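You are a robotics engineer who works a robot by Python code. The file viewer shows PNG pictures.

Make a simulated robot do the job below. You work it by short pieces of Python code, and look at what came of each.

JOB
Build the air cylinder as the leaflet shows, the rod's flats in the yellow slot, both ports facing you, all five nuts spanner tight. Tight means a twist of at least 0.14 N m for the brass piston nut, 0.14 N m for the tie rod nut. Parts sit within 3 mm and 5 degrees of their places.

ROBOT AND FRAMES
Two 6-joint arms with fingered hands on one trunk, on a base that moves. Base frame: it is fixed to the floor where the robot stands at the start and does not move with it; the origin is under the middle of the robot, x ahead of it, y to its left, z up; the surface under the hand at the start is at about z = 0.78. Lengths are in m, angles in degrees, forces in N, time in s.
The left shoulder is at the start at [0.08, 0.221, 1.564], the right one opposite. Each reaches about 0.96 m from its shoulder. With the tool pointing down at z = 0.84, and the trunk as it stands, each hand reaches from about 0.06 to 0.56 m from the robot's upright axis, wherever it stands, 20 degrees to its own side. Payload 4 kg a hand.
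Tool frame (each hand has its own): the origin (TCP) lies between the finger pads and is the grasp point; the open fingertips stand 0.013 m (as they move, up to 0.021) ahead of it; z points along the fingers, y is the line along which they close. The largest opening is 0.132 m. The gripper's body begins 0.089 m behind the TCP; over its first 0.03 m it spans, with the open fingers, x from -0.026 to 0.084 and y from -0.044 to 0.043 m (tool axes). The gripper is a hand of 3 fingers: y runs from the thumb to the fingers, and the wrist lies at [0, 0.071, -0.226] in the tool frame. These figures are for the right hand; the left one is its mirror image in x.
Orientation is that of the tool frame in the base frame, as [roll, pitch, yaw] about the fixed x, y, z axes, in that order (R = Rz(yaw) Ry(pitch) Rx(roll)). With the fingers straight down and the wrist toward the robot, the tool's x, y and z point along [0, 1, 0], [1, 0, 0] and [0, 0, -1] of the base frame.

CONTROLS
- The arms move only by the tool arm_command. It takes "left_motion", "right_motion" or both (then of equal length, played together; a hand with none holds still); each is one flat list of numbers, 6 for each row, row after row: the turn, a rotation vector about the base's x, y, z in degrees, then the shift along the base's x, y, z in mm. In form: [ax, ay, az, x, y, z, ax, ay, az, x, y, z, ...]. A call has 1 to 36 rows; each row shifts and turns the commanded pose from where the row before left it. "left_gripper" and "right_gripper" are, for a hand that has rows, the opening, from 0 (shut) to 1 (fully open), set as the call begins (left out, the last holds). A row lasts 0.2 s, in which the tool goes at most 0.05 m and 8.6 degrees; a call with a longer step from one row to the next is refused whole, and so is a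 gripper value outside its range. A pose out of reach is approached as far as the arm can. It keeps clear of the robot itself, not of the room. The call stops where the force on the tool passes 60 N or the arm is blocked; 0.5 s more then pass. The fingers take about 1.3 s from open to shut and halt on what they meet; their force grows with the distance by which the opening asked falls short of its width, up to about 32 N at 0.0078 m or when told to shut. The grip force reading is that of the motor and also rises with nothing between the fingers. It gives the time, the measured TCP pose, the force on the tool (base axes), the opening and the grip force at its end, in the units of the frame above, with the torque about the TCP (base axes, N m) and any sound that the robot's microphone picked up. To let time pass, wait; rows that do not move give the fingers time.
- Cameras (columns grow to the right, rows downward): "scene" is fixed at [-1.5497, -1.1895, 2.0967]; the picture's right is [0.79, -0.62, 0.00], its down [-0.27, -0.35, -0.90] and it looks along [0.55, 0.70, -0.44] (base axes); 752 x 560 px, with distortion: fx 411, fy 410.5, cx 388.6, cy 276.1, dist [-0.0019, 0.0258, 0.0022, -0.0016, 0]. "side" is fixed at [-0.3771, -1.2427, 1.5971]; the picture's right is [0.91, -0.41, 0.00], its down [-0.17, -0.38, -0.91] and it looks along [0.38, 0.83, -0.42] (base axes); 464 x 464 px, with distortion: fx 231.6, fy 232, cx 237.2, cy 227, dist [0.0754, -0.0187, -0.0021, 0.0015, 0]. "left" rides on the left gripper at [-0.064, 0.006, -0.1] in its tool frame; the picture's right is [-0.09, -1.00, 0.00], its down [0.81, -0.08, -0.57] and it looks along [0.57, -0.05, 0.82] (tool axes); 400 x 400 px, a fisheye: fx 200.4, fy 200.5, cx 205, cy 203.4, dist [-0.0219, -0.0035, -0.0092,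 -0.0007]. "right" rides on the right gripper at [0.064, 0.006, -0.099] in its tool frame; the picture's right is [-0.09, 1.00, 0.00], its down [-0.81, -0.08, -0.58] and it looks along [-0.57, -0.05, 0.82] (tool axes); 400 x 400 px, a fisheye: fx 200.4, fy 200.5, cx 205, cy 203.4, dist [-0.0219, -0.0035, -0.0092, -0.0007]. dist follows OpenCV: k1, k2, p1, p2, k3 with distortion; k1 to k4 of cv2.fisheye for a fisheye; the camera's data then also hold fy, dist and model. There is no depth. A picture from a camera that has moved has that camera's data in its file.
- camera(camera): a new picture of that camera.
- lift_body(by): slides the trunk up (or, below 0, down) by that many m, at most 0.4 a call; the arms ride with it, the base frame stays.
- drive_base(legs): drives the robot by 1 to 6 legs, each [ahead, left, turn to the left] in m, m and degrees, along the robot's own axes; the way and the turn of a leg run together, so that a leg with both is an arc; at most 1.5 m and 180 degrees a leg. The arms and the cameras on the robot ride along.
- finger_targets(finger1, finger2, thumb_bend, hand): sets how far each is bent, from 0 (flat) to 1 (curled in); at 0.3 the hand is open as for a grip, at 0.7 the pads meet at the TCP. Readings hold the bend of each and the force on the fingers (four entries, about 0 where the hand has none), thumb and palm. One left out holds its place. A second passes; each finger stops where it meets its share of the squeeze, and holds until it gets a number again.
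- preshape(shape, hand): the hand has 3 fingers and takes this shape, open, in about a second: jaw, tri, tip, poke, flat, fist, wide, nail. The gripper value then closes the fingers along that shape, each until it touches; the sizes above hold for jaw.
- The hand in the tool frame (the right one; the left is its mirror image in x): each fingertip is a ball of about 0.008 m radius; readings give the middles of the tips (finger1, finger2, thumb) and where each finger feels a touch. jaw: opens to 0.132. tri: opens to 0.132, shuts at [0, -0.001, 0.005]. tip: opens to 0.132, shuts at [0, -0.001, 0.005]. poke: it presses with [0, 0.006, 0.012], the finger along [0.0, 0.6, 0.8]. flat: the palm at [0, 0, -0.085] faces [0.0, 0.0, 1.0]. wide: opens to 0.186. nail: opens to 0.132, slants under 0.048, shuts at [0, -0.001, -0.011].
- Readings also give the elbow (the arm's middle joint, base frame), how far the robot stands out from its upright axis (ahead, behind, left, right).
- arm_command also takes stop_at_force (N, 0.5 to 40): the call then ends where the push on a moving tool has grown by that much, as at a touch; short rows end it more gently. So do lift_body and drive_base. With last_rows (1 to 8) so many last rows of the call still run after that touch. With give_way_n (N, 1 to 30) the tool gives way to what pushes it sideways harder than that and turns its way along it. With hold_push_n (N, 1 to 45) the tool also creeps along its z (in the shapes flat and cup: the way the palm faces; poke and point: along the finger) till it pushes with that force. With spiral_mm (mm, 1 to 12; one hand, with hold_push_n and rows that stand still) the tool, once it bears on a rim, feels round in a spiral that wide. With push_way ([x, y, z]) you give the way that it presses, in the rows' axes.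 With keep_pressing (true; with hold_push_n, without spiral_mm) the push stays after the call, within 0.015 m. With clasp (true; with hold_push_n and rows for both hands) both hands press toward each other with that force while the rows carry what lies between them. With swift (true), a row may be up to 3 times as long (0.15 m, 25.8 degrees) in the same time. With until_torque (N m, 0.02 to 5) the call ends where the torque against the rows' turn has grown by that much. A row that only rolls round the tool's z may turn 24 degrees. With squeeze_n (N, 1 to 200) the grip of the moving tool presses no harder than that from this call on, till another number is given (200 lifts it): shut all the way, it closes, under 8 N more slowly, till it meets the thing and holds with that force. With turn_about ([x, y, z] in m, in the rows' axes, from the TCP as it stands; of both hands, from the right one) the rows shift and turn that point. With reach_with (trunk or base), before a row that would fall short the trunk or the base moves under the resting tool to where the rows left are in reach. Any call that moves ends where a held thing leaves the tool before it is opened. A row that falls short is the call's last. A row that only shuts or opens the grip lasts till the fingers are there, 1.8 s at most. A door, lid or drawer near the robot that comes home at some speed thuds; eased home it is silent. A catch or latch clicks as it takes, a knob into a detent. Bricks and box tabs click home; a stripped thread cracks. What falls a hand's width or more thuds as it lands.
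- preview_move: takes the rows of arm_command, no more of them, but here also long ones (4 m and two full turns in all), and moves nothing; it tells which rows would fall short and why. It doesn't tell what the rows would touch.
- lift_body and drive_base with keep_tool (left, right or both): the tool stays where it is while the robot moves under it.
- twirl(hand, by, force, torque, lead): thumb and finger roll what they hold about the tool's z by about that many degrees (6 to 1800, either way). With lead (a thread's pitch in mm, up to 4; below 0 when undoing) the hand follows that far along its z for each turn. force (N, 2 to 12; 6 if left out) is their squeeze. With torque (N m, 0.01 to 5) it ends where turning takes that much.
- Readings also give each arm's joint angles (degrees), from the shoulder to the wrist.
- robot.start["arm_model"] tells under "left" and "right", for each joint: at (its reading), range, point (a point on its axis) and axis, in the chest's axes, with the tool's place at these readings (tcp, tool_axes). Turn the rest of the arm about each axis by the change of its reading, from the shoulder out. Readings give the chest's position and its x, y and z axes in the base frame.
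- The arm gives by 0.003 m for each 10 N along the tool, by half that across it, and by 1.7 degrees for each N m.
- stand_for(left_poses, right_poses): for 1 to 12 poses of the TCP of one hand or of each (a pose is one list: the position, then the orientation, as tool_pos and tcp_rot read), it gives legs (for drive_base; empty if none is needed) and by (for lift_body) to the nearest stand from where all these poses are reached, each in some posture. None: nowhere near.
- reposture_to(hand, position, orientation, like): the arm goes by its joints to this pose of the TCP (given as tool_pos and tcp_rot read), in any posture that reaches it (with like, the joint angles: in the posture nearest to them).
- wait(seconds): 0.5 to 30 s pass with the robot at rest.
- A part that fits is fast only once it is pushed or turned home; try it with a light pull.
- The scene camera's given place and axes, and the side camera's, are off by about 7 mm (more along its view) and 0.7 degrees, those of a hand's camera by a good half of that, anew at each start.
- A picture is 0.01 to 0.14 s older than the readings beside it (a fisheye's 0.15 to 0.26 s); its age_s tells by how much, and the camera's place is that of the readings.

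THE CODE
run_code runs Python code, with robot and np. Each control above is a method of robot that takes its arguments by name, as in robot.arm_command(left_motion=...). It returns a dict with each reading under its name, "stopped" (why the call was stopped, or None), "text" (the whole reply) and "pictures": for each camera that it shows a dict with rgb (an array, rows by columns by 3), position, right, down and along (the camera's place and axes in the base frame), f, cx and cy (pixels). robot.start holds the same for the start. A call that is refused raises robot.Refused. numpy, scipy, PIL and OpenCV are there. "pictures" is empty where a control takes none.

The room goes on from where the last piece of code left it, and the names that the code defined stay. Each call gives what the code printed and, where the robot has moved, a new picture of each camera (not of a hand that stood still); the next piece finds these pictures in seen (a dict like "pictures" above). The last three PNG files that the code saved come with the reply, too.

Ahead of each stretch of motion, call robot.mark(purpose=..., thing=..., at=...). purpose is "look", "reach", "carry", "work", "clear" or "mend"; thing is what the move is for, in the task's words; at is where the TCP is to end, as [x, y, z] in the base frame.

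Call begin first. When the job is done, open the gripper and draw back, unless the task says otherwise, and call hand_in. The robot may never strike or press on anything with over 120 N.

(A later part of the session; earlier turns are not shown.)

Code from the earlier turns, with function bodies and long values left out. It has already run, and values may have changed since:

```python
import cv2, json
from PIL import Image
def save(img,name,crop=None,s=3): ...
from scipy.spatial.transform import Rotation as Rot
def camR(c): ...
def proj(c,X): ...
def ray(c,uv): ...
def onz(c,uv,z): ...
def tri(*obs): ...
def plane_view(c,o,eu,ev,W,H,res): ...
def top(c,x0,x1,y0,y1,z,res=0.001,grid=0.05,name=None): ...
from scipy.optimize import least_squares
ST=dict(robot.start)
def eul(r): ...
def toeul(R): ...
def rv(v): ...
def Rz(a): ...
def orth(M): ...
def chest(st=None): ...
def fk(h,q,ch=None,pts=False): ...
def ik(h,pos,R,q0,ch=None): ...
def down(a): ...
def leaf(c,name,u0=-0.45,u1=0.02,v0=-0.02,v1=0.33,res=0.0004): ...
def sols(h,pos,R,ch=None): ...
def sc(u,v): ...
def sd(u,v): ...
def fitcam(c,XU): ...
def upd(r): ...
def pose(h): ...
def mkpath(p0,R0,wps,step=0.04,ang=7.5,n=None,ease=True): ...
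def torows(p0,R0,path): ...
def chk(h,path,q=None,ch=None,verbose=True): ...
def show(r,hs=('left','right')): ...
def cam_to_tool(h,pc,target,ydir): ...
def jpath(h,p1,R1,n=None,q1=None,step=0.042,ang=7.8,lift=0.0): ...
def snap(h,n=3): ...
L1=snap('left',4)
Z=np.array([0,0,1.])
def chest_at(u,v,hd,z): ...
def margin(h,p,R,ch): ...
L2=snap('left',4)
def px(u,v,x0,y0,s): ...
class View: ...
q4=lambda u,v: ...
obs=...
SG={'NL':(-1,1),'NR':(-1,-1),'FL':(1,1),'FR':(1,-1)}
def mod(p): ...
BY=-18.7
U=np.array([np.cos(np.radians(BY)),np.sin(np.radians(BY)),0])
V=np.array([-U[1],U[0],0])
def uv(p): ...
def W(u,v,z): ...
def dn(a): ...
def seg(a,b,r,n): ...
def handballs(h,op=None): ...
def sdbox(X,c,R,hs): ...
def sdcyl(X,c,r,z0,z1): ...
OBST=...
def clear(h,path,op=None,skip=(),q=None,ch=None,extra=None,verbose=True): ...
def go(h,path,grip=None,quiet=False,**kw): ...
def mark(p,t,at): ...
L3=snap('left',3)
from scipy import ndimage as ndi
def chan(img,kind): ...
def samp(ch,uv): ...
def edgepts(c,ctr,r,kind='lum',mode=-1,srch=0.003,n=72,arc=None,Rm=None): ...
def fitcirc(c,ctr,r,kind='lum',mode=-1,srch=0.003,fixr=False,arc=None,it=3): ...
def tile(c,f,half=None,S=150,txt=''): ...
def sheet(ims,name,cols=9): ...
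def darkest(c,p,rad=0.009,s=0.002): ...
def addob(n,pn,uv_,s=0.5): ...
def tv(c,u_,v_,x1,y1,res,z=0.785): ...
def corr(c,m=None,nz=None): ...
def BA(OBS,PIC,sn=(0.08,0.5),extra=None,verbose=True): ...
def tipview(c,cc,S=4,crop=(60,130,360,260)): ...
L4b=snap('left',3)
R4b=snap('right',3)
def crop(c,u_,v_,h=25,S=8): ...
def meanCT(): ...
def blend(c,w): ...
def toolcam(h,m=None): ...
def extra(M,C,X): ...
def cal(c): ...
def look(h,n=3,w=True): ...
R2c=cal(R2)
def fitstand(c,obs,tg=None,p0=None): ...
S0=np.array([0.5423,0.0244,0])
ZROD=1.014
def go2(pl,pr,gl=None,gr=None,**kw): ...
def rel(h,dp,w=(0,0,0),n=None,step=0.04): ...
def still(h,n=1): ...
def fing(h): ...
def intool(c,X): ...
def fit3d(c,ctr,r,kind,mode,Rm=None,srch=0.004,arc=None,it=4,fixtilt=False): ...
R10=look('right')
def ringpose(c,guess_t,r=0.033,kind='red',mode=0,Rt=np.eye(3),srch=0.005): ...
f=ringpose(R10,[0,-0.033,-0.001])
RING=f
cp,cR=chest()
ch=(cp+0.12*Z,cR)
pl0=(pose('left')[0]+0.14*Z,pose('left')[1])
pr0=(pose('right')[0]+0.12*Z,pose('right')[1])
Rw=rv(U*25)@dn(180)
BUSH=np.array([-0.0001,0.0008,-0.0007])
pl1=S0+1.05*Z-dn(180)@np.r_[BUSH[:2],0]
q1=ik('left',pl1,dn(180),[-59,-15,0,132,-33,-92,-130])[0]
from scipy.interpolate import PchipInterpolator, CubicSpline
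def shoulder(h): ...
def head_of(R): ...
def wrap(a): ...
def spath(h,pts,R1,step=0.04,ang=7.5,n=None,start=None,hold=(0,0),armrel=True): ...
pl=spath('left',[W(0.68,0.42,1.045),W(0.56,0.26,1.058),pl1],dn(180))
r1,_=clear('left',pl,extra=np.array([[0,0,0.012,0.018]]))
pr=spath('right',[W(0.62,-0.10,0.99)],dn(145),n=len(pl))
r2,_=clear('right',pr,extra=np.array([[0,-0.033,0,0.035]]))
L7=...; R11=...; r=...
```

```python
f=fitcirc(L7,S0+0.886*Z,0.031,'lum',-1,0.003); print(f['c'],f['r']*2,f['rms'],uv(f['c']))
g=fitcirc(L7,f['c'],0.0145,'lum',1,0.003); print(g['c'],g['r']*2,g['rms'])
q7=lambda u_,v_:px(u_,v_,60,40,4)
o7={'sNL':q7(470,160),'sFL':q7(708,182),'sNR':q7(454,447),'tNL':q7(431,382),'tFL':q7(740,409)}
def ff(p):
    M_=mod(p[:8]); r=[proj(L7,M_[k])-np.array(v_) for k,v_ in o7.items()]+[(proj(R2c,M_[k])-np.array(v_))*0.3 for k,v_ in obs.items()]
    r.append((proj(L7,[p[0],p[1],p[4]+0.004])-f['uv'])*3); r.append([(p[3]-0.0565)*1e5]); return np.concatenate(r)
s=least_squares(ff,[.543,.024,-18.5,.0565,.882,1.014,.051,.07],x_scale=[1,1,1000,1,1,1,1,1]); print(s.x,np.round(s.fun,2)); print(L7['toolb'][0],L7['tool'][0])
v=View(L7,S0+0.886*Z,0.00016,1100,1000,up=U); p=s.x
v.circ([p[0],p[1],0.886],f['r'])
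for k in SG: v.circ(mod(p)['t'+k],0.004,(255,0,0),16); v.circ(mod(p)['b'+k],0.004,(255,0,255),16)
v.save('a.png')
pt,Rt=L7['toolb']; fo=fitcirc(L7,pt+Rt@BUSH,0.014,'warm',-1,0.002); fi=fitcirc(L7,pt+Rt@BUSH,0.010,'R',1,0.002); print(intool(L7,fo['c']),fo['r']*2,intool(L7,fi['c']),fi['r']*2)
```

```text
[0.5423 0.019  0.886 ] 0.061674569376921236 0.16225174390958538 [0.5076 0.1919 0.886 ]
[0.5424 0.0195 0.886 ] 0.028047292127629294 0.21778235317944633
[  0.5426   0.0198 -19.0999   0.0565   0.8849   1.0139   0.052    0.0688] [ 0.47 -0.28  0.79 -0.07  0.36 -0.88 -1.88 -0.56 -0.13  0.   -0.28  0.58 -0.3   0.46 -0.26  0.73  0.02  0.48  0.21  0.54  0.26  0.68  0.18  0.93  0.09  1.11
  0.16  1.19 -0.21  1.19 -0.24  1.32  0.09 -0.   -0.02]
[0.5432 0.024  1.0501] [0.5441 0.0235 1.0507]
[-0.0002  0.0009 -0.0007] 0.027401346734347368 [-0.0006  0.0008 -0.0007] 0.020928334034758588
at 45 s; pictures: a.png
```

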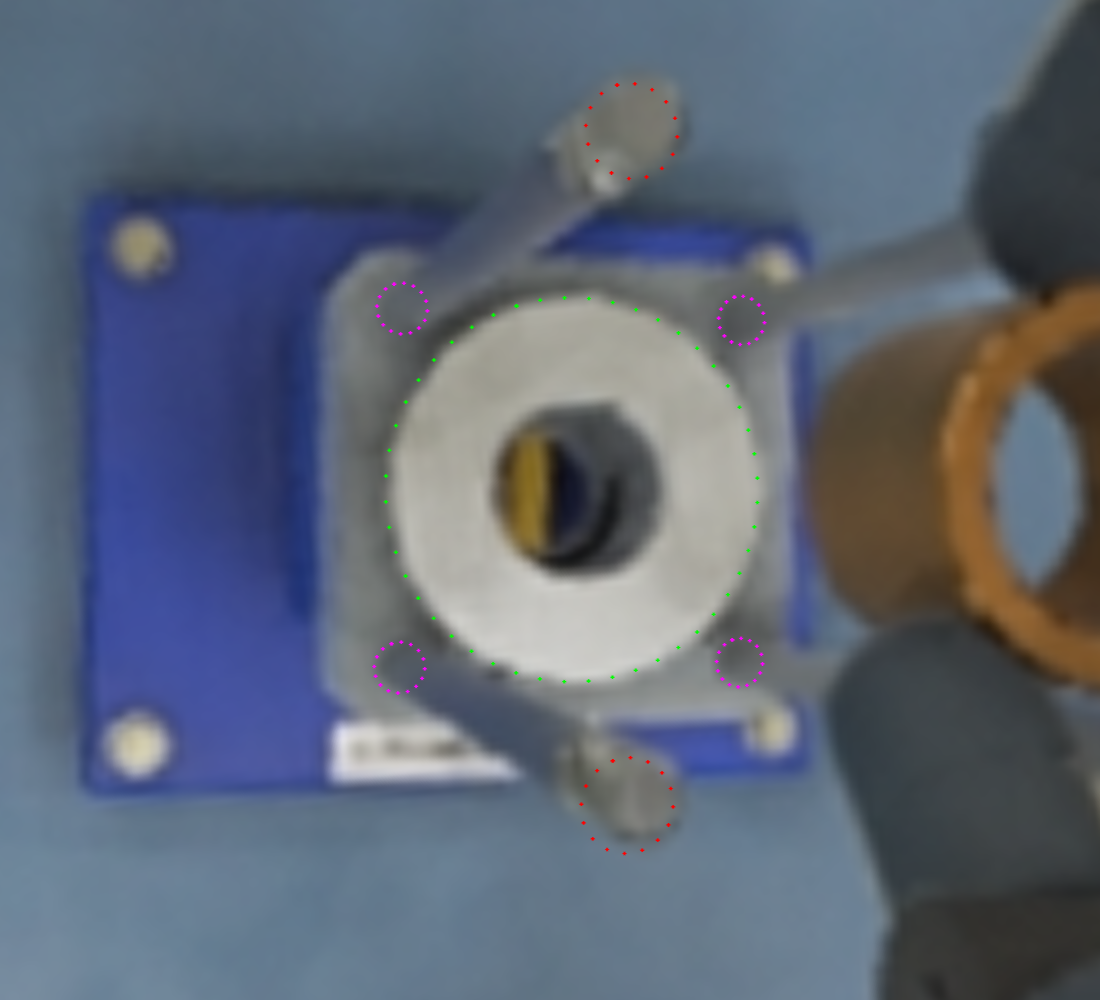

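```python
S0=np.array([0.5428,0.0192,0])
def goto_rel(h,c,target,Rt=None,n=None,step=0.04):
    "path that takes the tool from its pose in picture c to target"
    pb,Rb=c['toolb']; w=np.zeros(3) if Rt is None else np.degrees(Rot.from_matrix(Rt@Rb.T).as_rotvec())
    return rel(h,np.array(target)-pb,w,n=n,step=step)
def chain(h,c,wps,Rt=None):
    "wps: (pos,step) in the frame of picture c"
    pb,Rb=c['toolb']; p,R=pose(h); R1=R if Rt is None else Rt@Rb.T@R
    return mkpath(p,R,[(p+np.array(w[0])-pb,R1,w[1]) for w in wps])
t0=S0-dn(180)@np.r_[BUSH[:2],0]
mark('carry','bush',t0+0.945*Z)
r=go('left',chain('left',L7,[(t0+1.035*Z,0.02),(t0+0.945*Z,0.02)],dn(180)),stop_at_force=3); fing('left')
L8=look('left'); save(L8['rgb'],'a.png',(60,40,340,340),4)
```

```text
t=49.4 stopped=None
 left pos=[0.5414, 0.0197, 0.9447] rot=[179.8, -0.1, -108.8] F=[0.9, 0.7, -0.7] M=[0.03, 0.01, -0.04] open=0.0203 grip=6.1 q=[-58.9, -18.1, 0.0, 115.3, -34.3, -76.5, -119.1]
 tips [[-0.0118, 0.0181, 0.004], [0.0116, 0.0174, 0.005], [-0.0003, -0.0185, 0.0037]] ff [3.4, 2.6, 0.1, 0.1, 5.4, 0.0] bend [0.64, 0.64, 0.64] {'left_touch': [[-0.0091, 0.0127, 0.0044], [0.0081, 0.0135, 0.0048], [-0.001, -0.0118, 0.0039]]}
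at 50 s; pictures: scene, left, side, a.png
```

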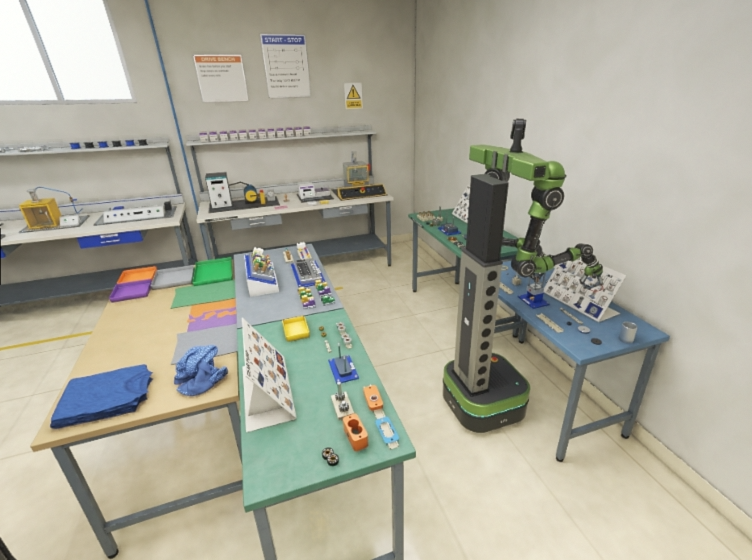

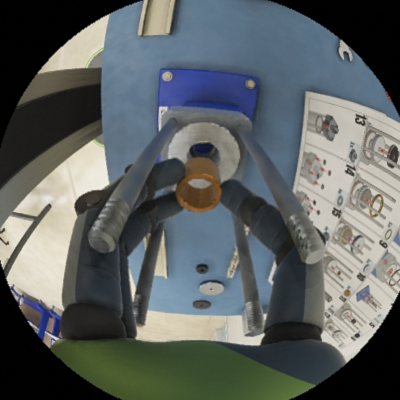

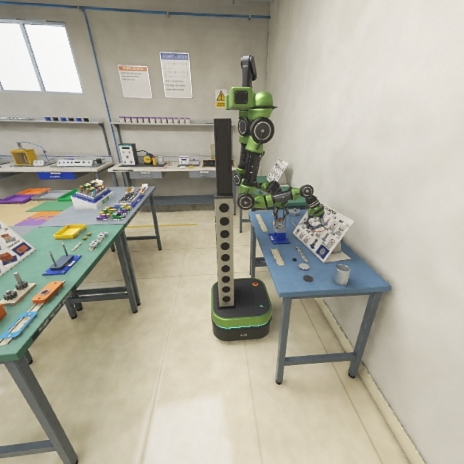

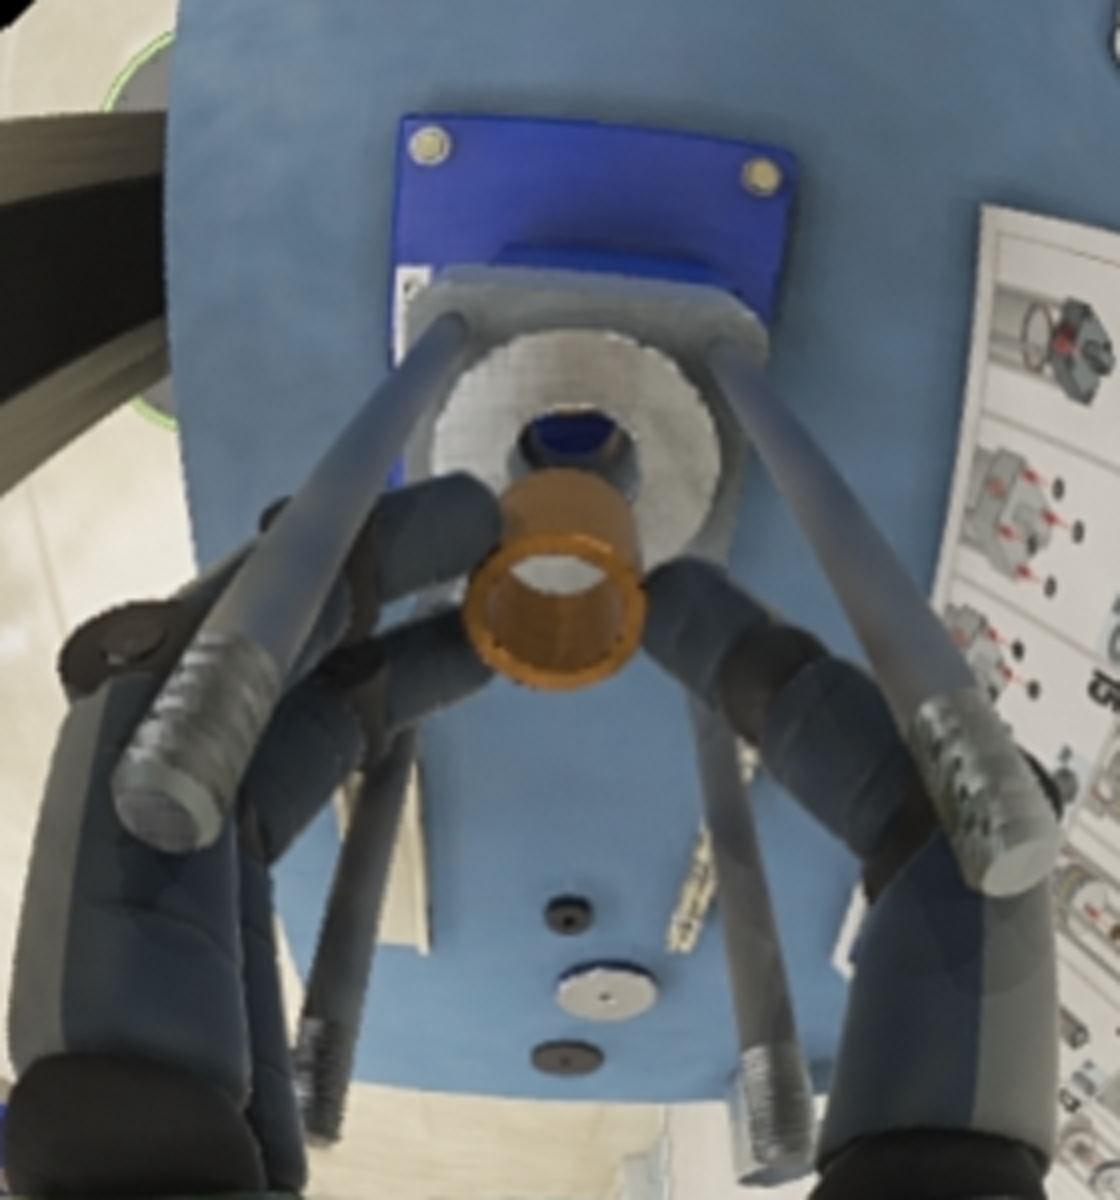

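```python
TG=0.0565/2; ZSP=0.886
def rodpts(c,o,Rs,k,zs,r=0.004):
    i,j=SG[k]; out=[]
    for z in zs:
        p=o+Rs@np.array([i*TG,j*TG,z-ZSP]); a=p-c['position']; ax=Rs[:,2]; ah=a-ax*(a@ax); d=np.linalg.norm(ah); ah/=d; t=np.cross(ax,ah)
        for sgn in(-1,1): out.append((p-ah*r*r/d+sgn*t*r*np.sqrt(1-(r/d)**2),sgn*t))
    return out
def findedge(c,X,n,srch=2.5):
    u0=proj(c,X); d=proj(c,X+n*0.001)-u0; d/=np.linalg.norm(d); ts=np.linspace(-srch,srch,31); tt=np.array([-d[1],d[0]])
    img=c['rgb'].astype(np.float32); G=0
    for ch in range(3):
        I=np.mean([ndi.map_coordinates(img[...,ch],(u0+ts[:,None]*d+o*tt)[:,::-1].T,order=1) for o in(-1,0,1)],0); G=G+np.gradient(ndi.gaussian_filter1d(I,2.5),ts)**2
    G=np.sqrt(G); k=np.argmax(G)
    if k<1 or k>29: return None
    a,b,e=G[k-1:k+2]; return u0+d*(ts[k]+0.5*(a-e)/(a-2*b+e-1e-9)*(ts[1]-ts[0])),b
def raydist(c,u_,p,ax):
    D=np.atleast_2d(ray(c,u_)); n=np.cross(D,ax); n/=np.linalg.norm(n,axis=1)[:,None]; return np.abs(n@(p-c['position']))
def fitcage(c,o,Rs,rods,circs=(),pts=(),tiltsd=0.4,name=None,it=3):
    "rods: {key:(z0,z1)}, circs: [(z,r,kind,mode,arc)], pts: [(local xyz,uv,sd)]"
    o=np.array(o,float); Rs=Rs.copy()
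    for k_ in range(it):
        E={}
        for k,zr in rods.items():
            e=[findedge(c,X,n,3.5 if k_==0 else 2) for X,n in rodpts(c,o,Rs,k,np.arange(zr[0],zr[1],0.003))]; E[k]=np.array([x[0] for x in e if x and x[1]>10])
        CE=[]
        for z,r,kind,mode,arc in circs:
            X,w=edgepts(c,o+Rs@[0,0,z-ZSP],r,kind,mode,0.0025 if k_==0 else 0.0015,n=120,arc=arc,Rm=Rs); X=X[w>0.35*np.percentile(w,70)]; D=X-c['position']; CE.append(D/np.linalg.norm(D,axis=1)[:,None])
        def f(p):
            oo=o+p[:3]/1000; R_=rv(p[3:6])@Rs; res=[]
            for k,u_ in E.items():
                if len(u_)==0: continue
                i,j=SG[k]; pp=oo+R_@[i*TG,j*TG,0.07]; res.append((raydist(c,u_,pp,R_[:,2])-0.004-p[6]/1000)/np.linalg.norm(pp-c['position'])*200/0.6)
            for (z,r,*_),D,dr in zip(circs,CE,p[7:]):
                cc=oo+R_@[0,0,z-ZSP]; t=((cc-c['position'])@R_[:,2])/(D@R_[:,2]); res.append((np.linalg.norm(c['position']+D*t[:,None]-cc,axis=1)-r-dr/1000)/t*200/0.3)
            for X,u_,sd_ in pts: res.append((proj(c,oo+R_@(np.array(X)-ZSP*Z))-np.array(u_))/sd_)
            res.append(np.degrees(R_[:2,2])/tiltsd); res.append(p[6:]/0.3); return np.concatenate(res)
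        s=least_squares(f,np.zeros(7+len(circs)),loss='cauchy',f_scale=1.0); o=o+s.x[:3]/1000; Rs=rv(s.x[3:6])@Rs
    sd_=np.sqrt(np.diag(np.linalg.inv(s.jac.T@s.jac)))
    print('cage',o,'uv',uv(o),'tilt',np.degrees(Rs[:2,2]),'yaw %.2f'%np.degrees(np.arctan2(Rs[1,0],Rs[0,0])),'dr',s.x[6:],'sd',np.round(sd_[:6],2))
    if name:
        S=4; x0,y0=60,40; im=cv2.resize(np.ascontiguousarray(c['rgb'][40:340,60:340]),None,fx=S,fy=S,interpolation=cv2.INTER_CUBIC)
        def dd(u_,col):
            for a,b in np.atleast_2d(u_): cv2.circle(im,(int(8*((a-x0+.5)*S-.5)),int(8*((b-y0+.5)*S-.5))),10,col,-1,cv2.LINE_AA,3)
        for k in SG:
            dd(proj(c,np.array([X for X,n in rodpts(c,o,Rs,k,np.arange(0.885,1.014,0.006))])),(0,255,0)); i,j=SG[k]
            t=np.linspace(0,6.28,16); dd(proj(c,o+(np.c_[i*TG+0.003*np.cos(t),j*TG+0.003*np.sin(t),0*t+ZROD-ZSP])@Rs.T),(255,0,0))
        for (z,r,*_),dr in zip(circs,s.x[7:]):
            t=np.linspace(0,6.28,50); dd(proj(c,o+np.c_[(r+dr/1000)*np.cos(t),(r+dr/1000)*np.sin(t),0*t+z-ZSP]@Rs.T),(255,0,255))
        Image.fromarray(im).save(name)
    return o,Rs
q8=lambda u_,v_:px(u_,v_,60,40,4)
o8,Rs8=fitcage(L8,S0+ZSP*Z,Rz(-18.7),{'NL':(0.89,0.998),'FL':(0.90,0.998),'NR':(0.965,1.0),'FR':(0.94,1.0)},[(ZSP,0.0307,'lum',-1,[(-50,150)])],
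  pts=[([-TG,TG,ZROD],q8(166,815),1.0),([TG,TG,ZROD],q8(1018,866),1.0)],name='a.png')
pt,Rt=L8['toolb']; print(uv(pt),'cage centre in tool',Rt.T@(o8-pt),'axis in tool',Rt.T@Rs8[:,2],'U in tool',Rt.T@Rs8[:,0])
```

```text
cage [0.5416 0.0188 0.8863] uv [0.507  0.1915 0.8863] tilt [ 0.4132 -0.1424] yaw -19.22 dr [-0.105   0.4033] sd [0.11 0.15 0.45 0.11 0.08 0.11]
[0.5056 0.1918 0.9456] cage centre in tool [ 0.0003 -0.0015  0.0593] axis in tool [ 0.0017 -0.0046 -1.    ] U in tool [ 0.0079 -1.      0.0046]
at 50 s; pictures: a.png
```

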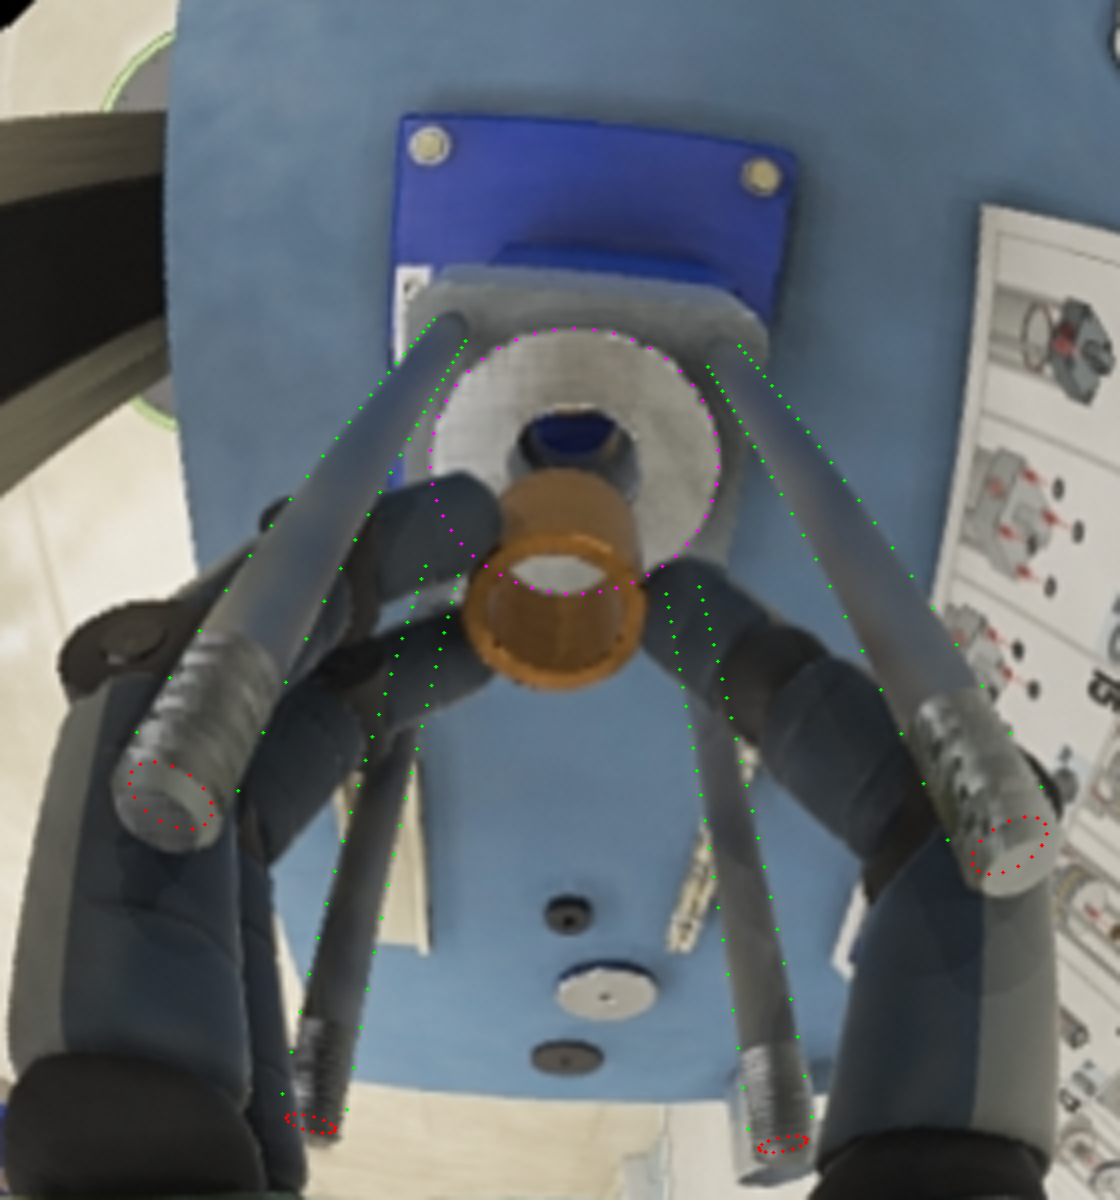

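```python
ZROD=1.016; BY2=-19.1
RS=down(180+BY2)
d=Rt@np.array([0.0004,-0.0023,0]); d[2]=0
p,R=pose('left'); path=mkpath(p,R,[(p+d-0.006*Z,rv([0,0,-0.45])@R,0.004),(p+d-0.034*Z,None,0.0018)])
r=go('left',path,stop_at_force=2.5); fing('left')
L9=look('left'); show({},('left',)); print(ST.get('left_mean force')); save(L9['rgb'],'a.png',(40,60,360,400),3)
```

```text
t=54.0 stopped=None
 left pos=[0.5447, 0.0202, 0.9099] rot=[179.8, -0.1, -109.2] F=[-0.6, 0.5, -0.7] M=[0.02, 0.02, 0.01] open=0.021 grip=5.5 q=[-58.4, -17.6, 0.0, 109.1, -34.9, -71.2, -116.6]
 tips [[-0.0118, 0.0181, 0.004], [0.0116, 0.0174, 0.005], [-0.0003, -0.0185, 0.0037]] ff [4.1, 2.4, 0.0, 0.0, 5.9, 0.1] bend [0.64, 0.64, 0.64] {'left_touch': [[-0.009, 0.0132, 0.0055], [0.008, 0.0124, 0.0048], [-0.0006, -0.0116, 0.004]]}
t=-1.0 stopped=None
 left pos=[0.5446, 0.0203, 0.9096] rot=[179.8, -0.1, -109.2] F=[-0.4, 0.1, -0.8] M=[0.0, -0.03, -0.01] open=0.021 grip=6.2 q=[-58.4, -17.7, 0.0, 109.0, -34.9, -71.2, -116.5]
[0.11, -0.48, -0.3]
at 55 s; pictures: scene, left, side, a.png
```

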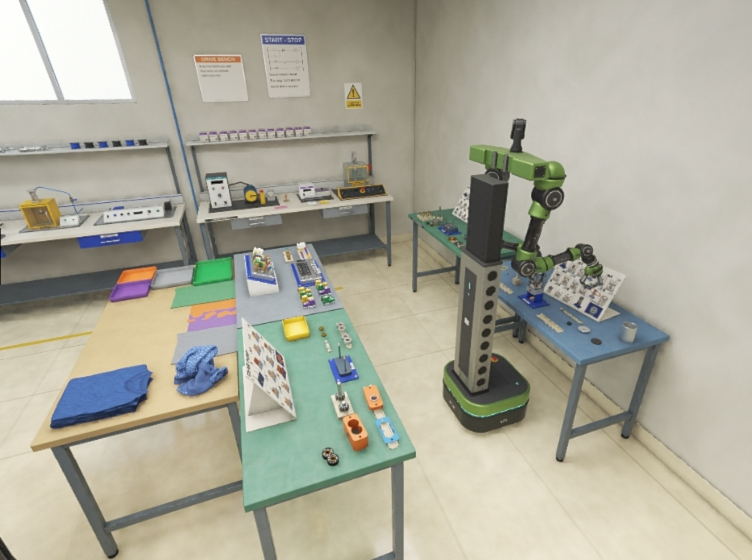

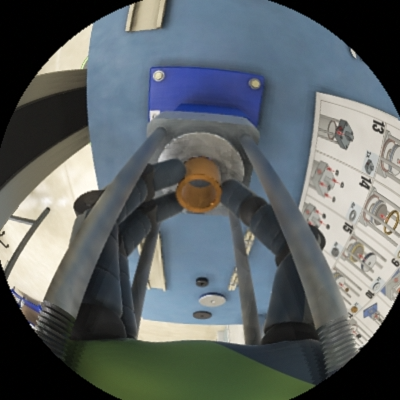

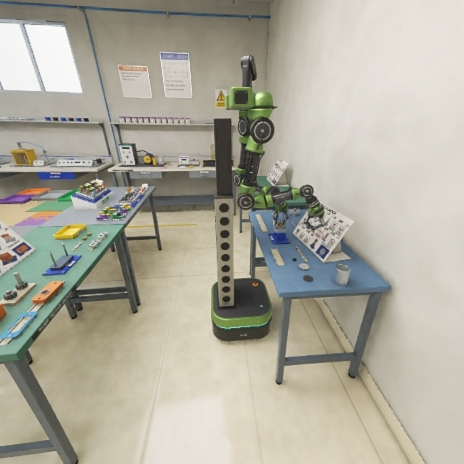

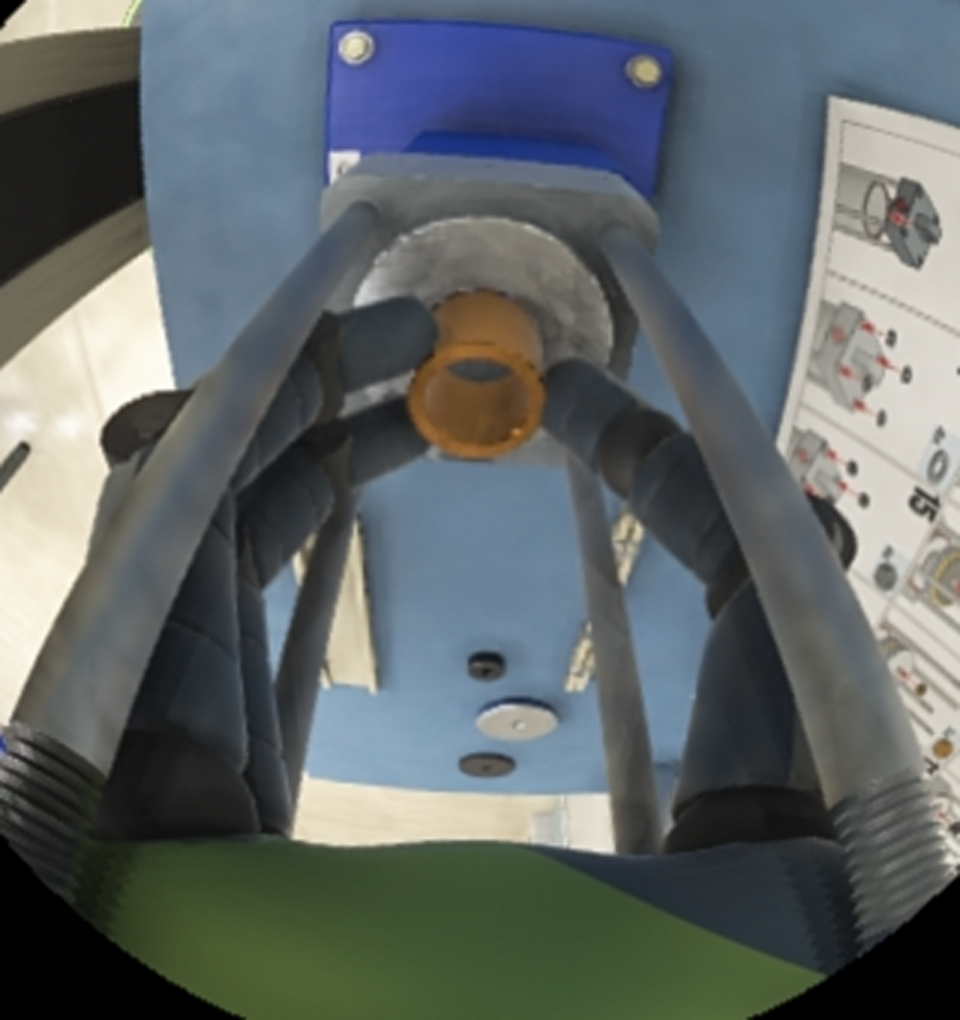

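```python
o9,Rs9=fitcage(L9,S0+ZSP*Z,Rz(BY2),{'NL':(0.89,0.99),'FL':(0.90,0.99),'NR':(0.94,0.99),'FR':(0.91,0.99)},[(ZSP,0.031,'lum',-1,[(-30,130)])],name='a.png')
pt,Rt=L9['toolb']; print(uv(pt),'cage centre in tool',Rt.T@(o9-pt))
mark('carry','bush',pose('left')[0]-0.008*Z)
r=go('left',rel('left',[0,0,-0.008],step=0.0012),stop_at_force=3); fing('left')
```

```text
cage [0.5428 0.0192 0.8856] uv [0.508  0.1922 0.8856] tilt [0.4182 0.0498] yaw -19.14 dr [-0.0724  0.2835] sd [0.08 0.09 0.41 0.08 0.07 0.09]
[0.5091 0.1922 0.9095] cage centre in tool [-0.      0.001   0.0239]
t=56.2 stopped=None
 left pos=[0.5439, 0.0196, 0.9028] rot=[179.8, -0.1, -109.2] F=[0.0, 0.1, -0.8] M=[0.03, 0.02, 0.01] open=0.021 grip=6.1 q=[-58.3, -17.6, 0.0, 107.9, -35.1, -70.3, -115.9]
 tips [[-0.0118, 0.0181, 0.004], [0.0116, 0.0174, 0.005], [-0.0003, -0.0185, 0.0037]] ff [3.9, 2.5, 0.1, 0.1, 5.7, 0.0] bend [0.64, 0.64, 0.64] {'left_touch': [[-0.0088, 0.013, 0.005], [0.0077, 0.0135, 0.0052], [-0.0004, -0.0122, 0.0039]]}
at 56 s; pictures: scene, left, side, a.png
```

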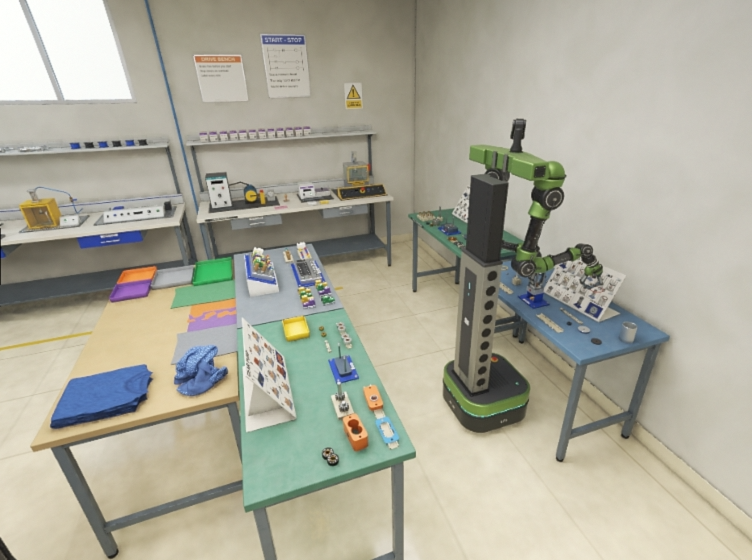

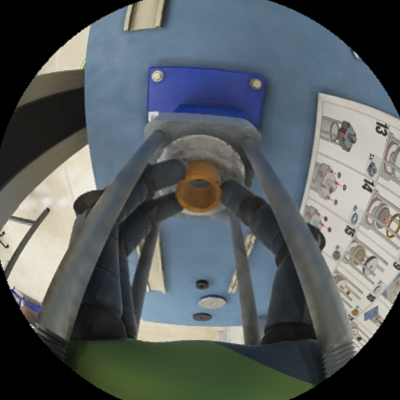

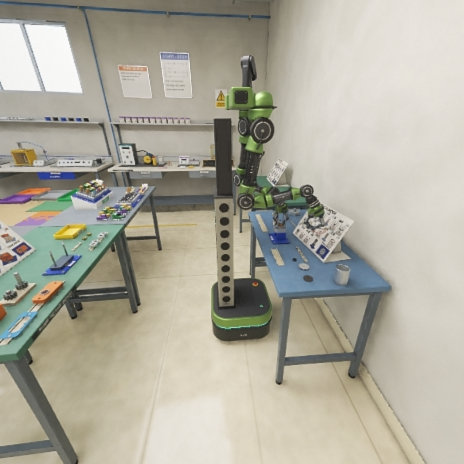

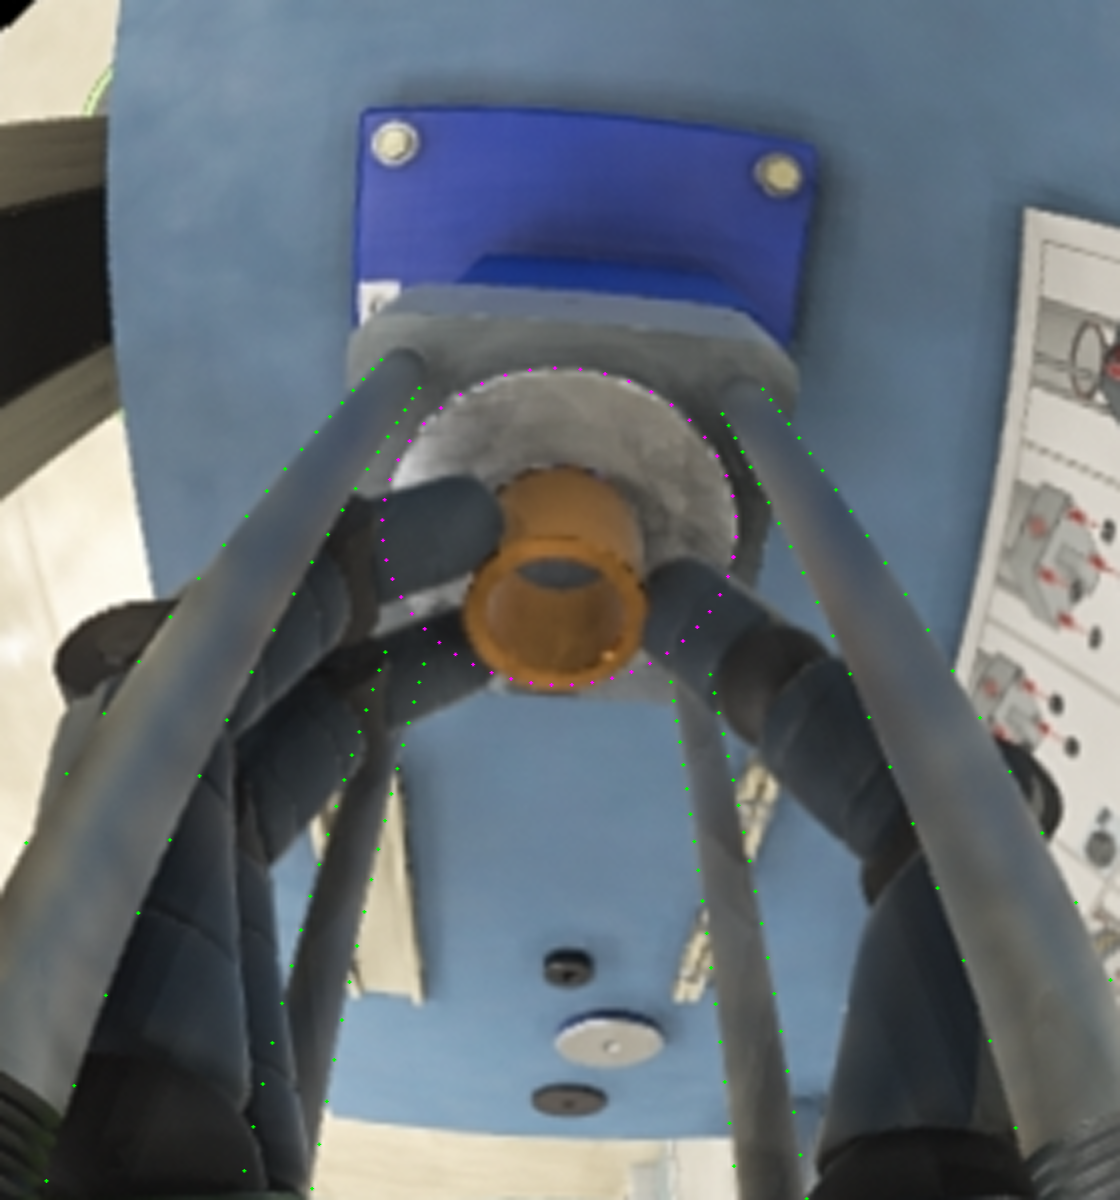

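```python
mark('clear','bush',pose('left')[0])
r=go('left',still('left',1),grip=0.26); fing('left')
L10=look('left'); save(L10['rgb'],'a.png',(130,110,280,240),7)
v=View(L10,S0+ZSP*Z,0.0001,900,800); o=o9.copy()
v.circ(o,0.031); v.circ(o,0.014); v.circ(o,0.010); v.save('b.png')
```

```text
t=57.4 stopped=None
 left pos=[0.5437, 0.0198, 0.9024] rot=[179.8, -0.1, -109.2] F=[0.2, -0.7, 0.0] M=[0.01, -0.05, 0.01] open=0.0333 grip=0.0 q=[-58.4, -17.6, 0.0, 107.9, -35.1, -70.3, -115.9]
 tips [[-0.0116, 0.0255, 0.0051], [0.0124, 0.0246, 0.0046], [0.0002, -0.0264, 0.0038]] ff [0.0, 0.0, 0.0, 0.0, 0.0, 0.0] bend [0.6, 0.6, 0.6] {'left_touch': [[-0.0088, 0.013, 0.005], [0.0077, 0.0135, 0.0052], [-0.0004, -0.0122, 0.0039]]}
at 58 s; pictures: scene, left, side, a.png, b.png
```

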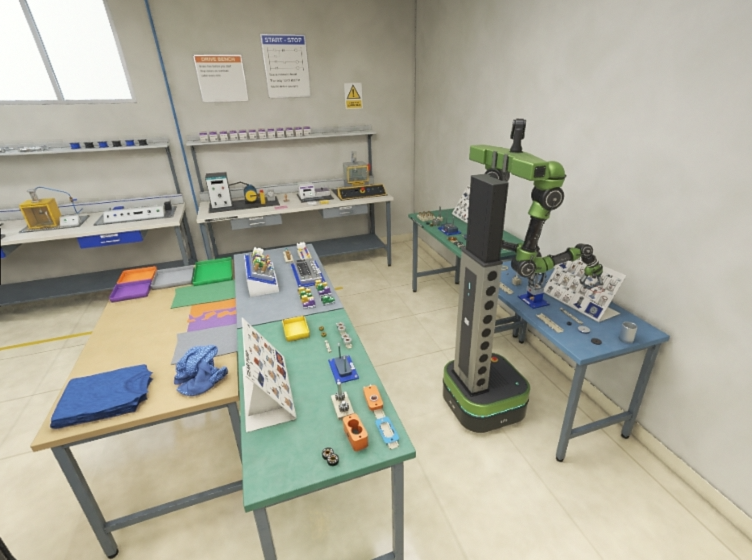

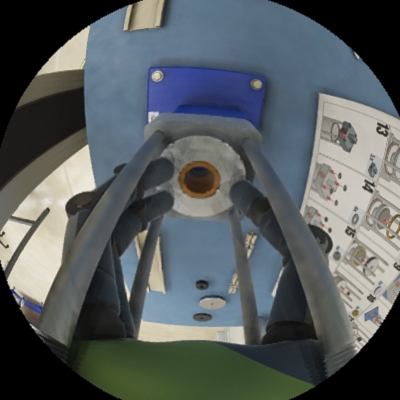

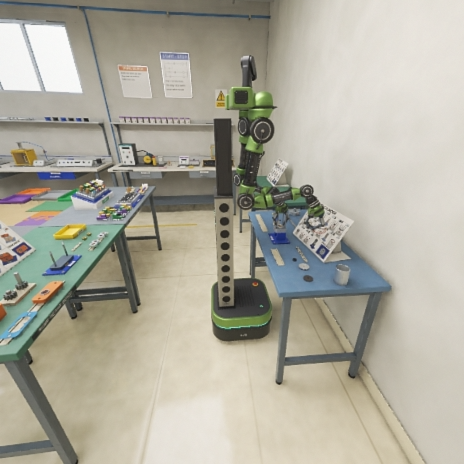

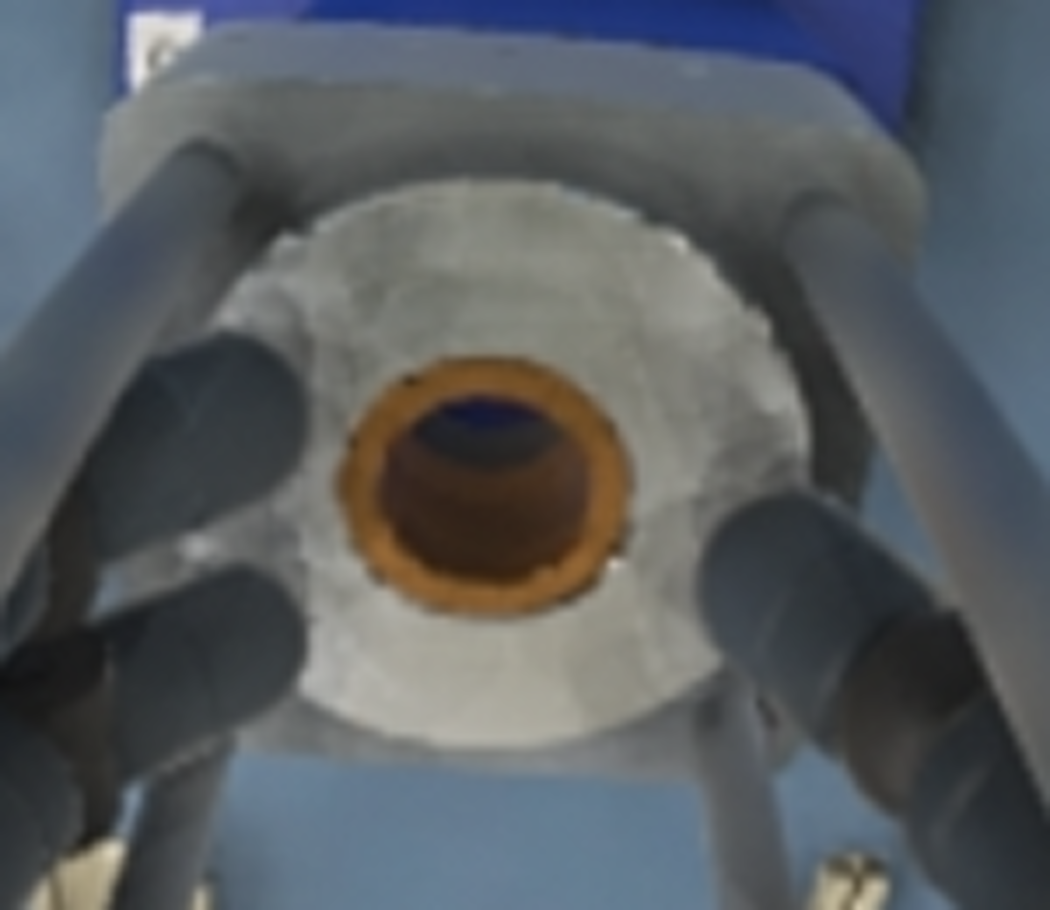

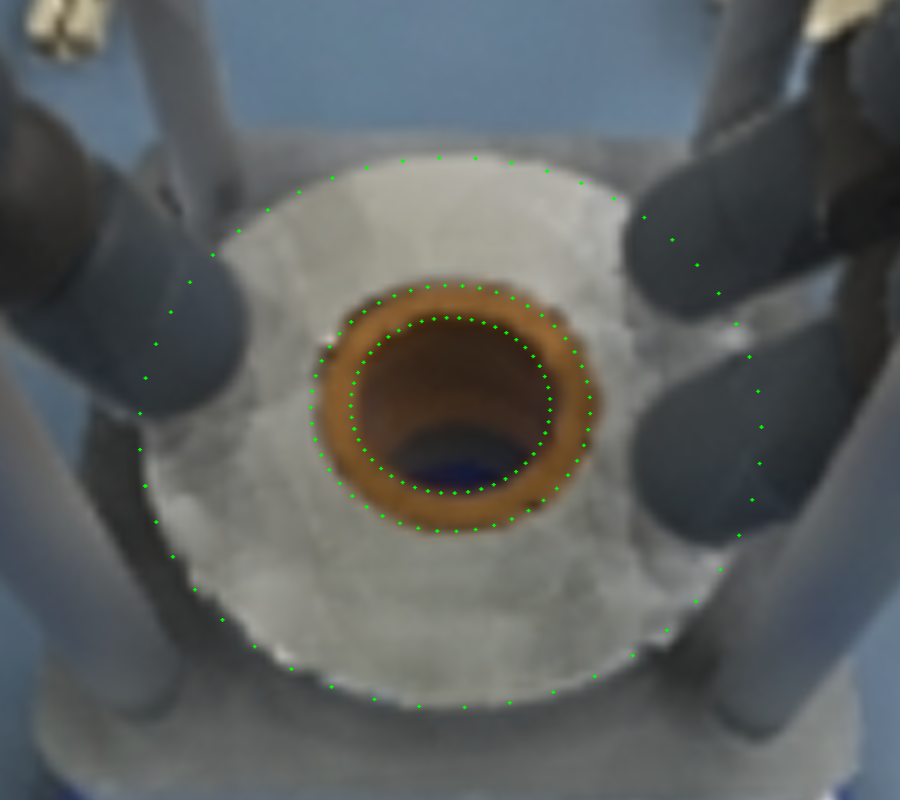

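```python
S0=np.array([0.5428,0.0192,0]); ZSP=0.886
L1c=cal(L1); L2c=cal(L2); L3c=cal(L3)
print(tri((L1c,px(914,385,100,0,4)),(L2c,px(465,689,0,0,3))))
v=View(L3c,[0.66,0.226,0.86],0.0003,500,600); v.save('a.png')
f=ringpose(R11,RING['ct'],Rt=RING['Rt']); print(f['ct'],f['Rt'][:,2],f['n'],f['rms']); RING=f
US=Rz(BY2)[:,0]; VS=Rz(BY2)[:,1]
RI=rv(VS*-28)@RS
def ring_tcp(ctr,R): return np.array(ctr)-R@RING['ct']
pin=ring_tcp(S0+1.05*Z,RI); print(uv(pin))
q1=ik('right',pin,RI,[-85,-22,0,110,-70,-95,-85])[0]; print(q1)
pr=jpath('right',pin,RI,q1=q1,lift=0.03); clear('right',pr,op=0.0,extra=np.array([[0,-0.033,0,0.02],[0,-0.06,0,0.008]])); print(np.array([uv(p) for p,R in pr]))
print(robot.preview_move(right_motion=torows(*pose('right'),pr+[(ring_tcp(S0+0.905*Z,RI),RI)]))['text'])
```

```text
(array([0.6547, 0.2294, 0.922 ]), [array([ 0.42, -0.11]), array([0.28, 0.05])])
[ 0.0016 -0.0309  0.0059] [-0.0097  0.3622  0.932 ] 63 0.0973987379004615
[0.4779 0.194  1.0407]
[ -86.6639  -25.2861    0.      126.0078  -67.7048  -91.355  -101.0891]
right 10 rows; ikerr 0.0 jump 10 margin 18 [ -87  -25    0  126  -68  -91 -101] {'cage': (0.002, 7)}
[[ 0.6179 -0.0609  0.9993]
 [ 0.6106 -0.0233  1.0079]
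 [ 0.6003  0.0115  1.0161]
 [ 0.5877  0.0435  1.0231]
 [ 0.5732  0.073   1.0287]
 [ 0.5572  0.1005  1.0326]
 [ 0.5398  0.1261  1.0352]
 [ 0.521   0.1502  1.0369]
 [ 0.5004  0.1728  1.0384]
 [ 0.4779  0.194   1.0407]]
right hand would fall short: row 7, 8, 9, 10, 11 (row 7: the arm would meet the other arm; short by 0.01 m and 2.0 degrees; another posture of the arm reaches the last pose; with reach_with the robot looks for a place from which the rows are in reach)
right fingertips at the last pose, as now bent (base frame): [[0.501, 0.024, 0.903], [0.51, 0.046, 0.902], [0.514, 0.032, 0.91]]
at 58 s; pictures: scene, side, a.png
```

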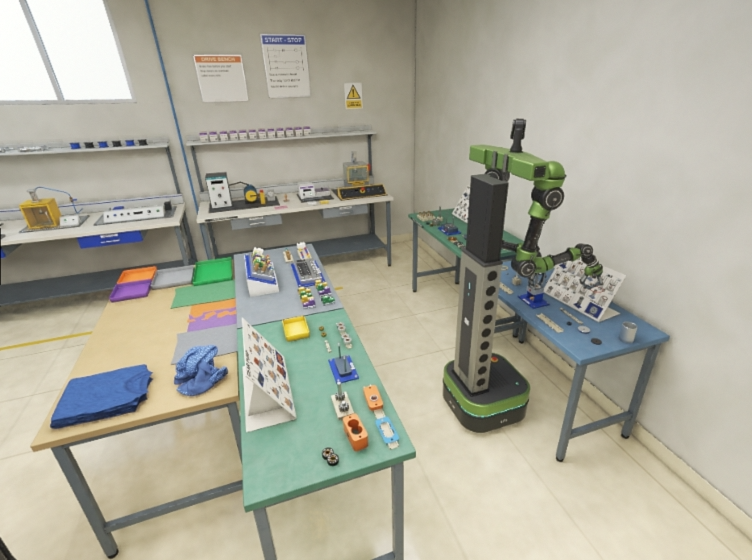

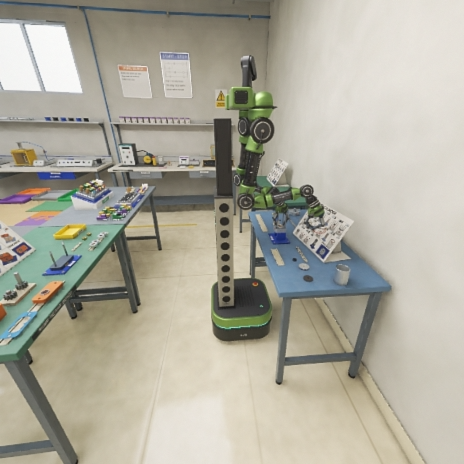

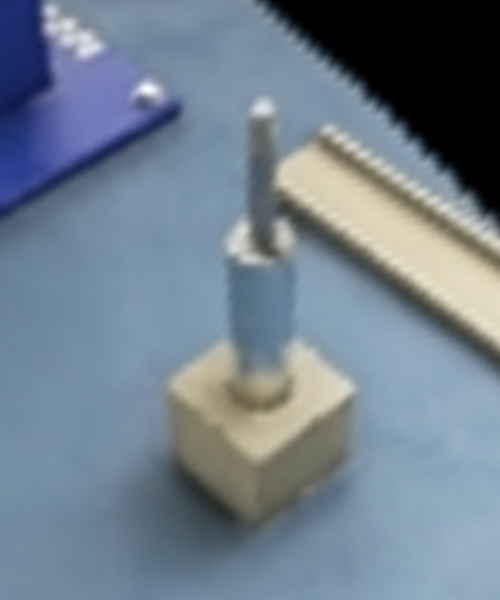

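```python
R12=look('right',w=False); fing('right')
f=ringpose(R12,RING['ct'],Rt=RING['Rt'],srch=0.007); print(f['ct'],f['Rt'][:,2],f['n'],f['rms'],np.degrees(np.arcsin(f['Rt'][1,2])))
v=View(R12,f['c'],0.00013,900,800,up=R12['toolb'][1][:,0]); v.circ(f['c'],0.033,R=f['R']); v.save('a.png')
```

```text
tips [[0.0115, 0.006, -0.0097], [-0.0118, 0.0052, -0.0097], [0.0, -0.006, -0.013]] ff [2.0, 2.9, 0.0, 0.0, 4.8, 0.0] bend [0.75, 0.75, 0.61] {'right_touch': [[0.0069, 0.0001, -0.0054], [-0.0067, -0.0002, -0.0035], [-0.0014, -0.0022, -0.0042]]}
[ 0.001  -0.0336 -0.0048] [ 0.0008 -0.0242  0.9997] 70 0.06435951592879963 -1.3861627321812595
at 58 s; pictures: a.png
```

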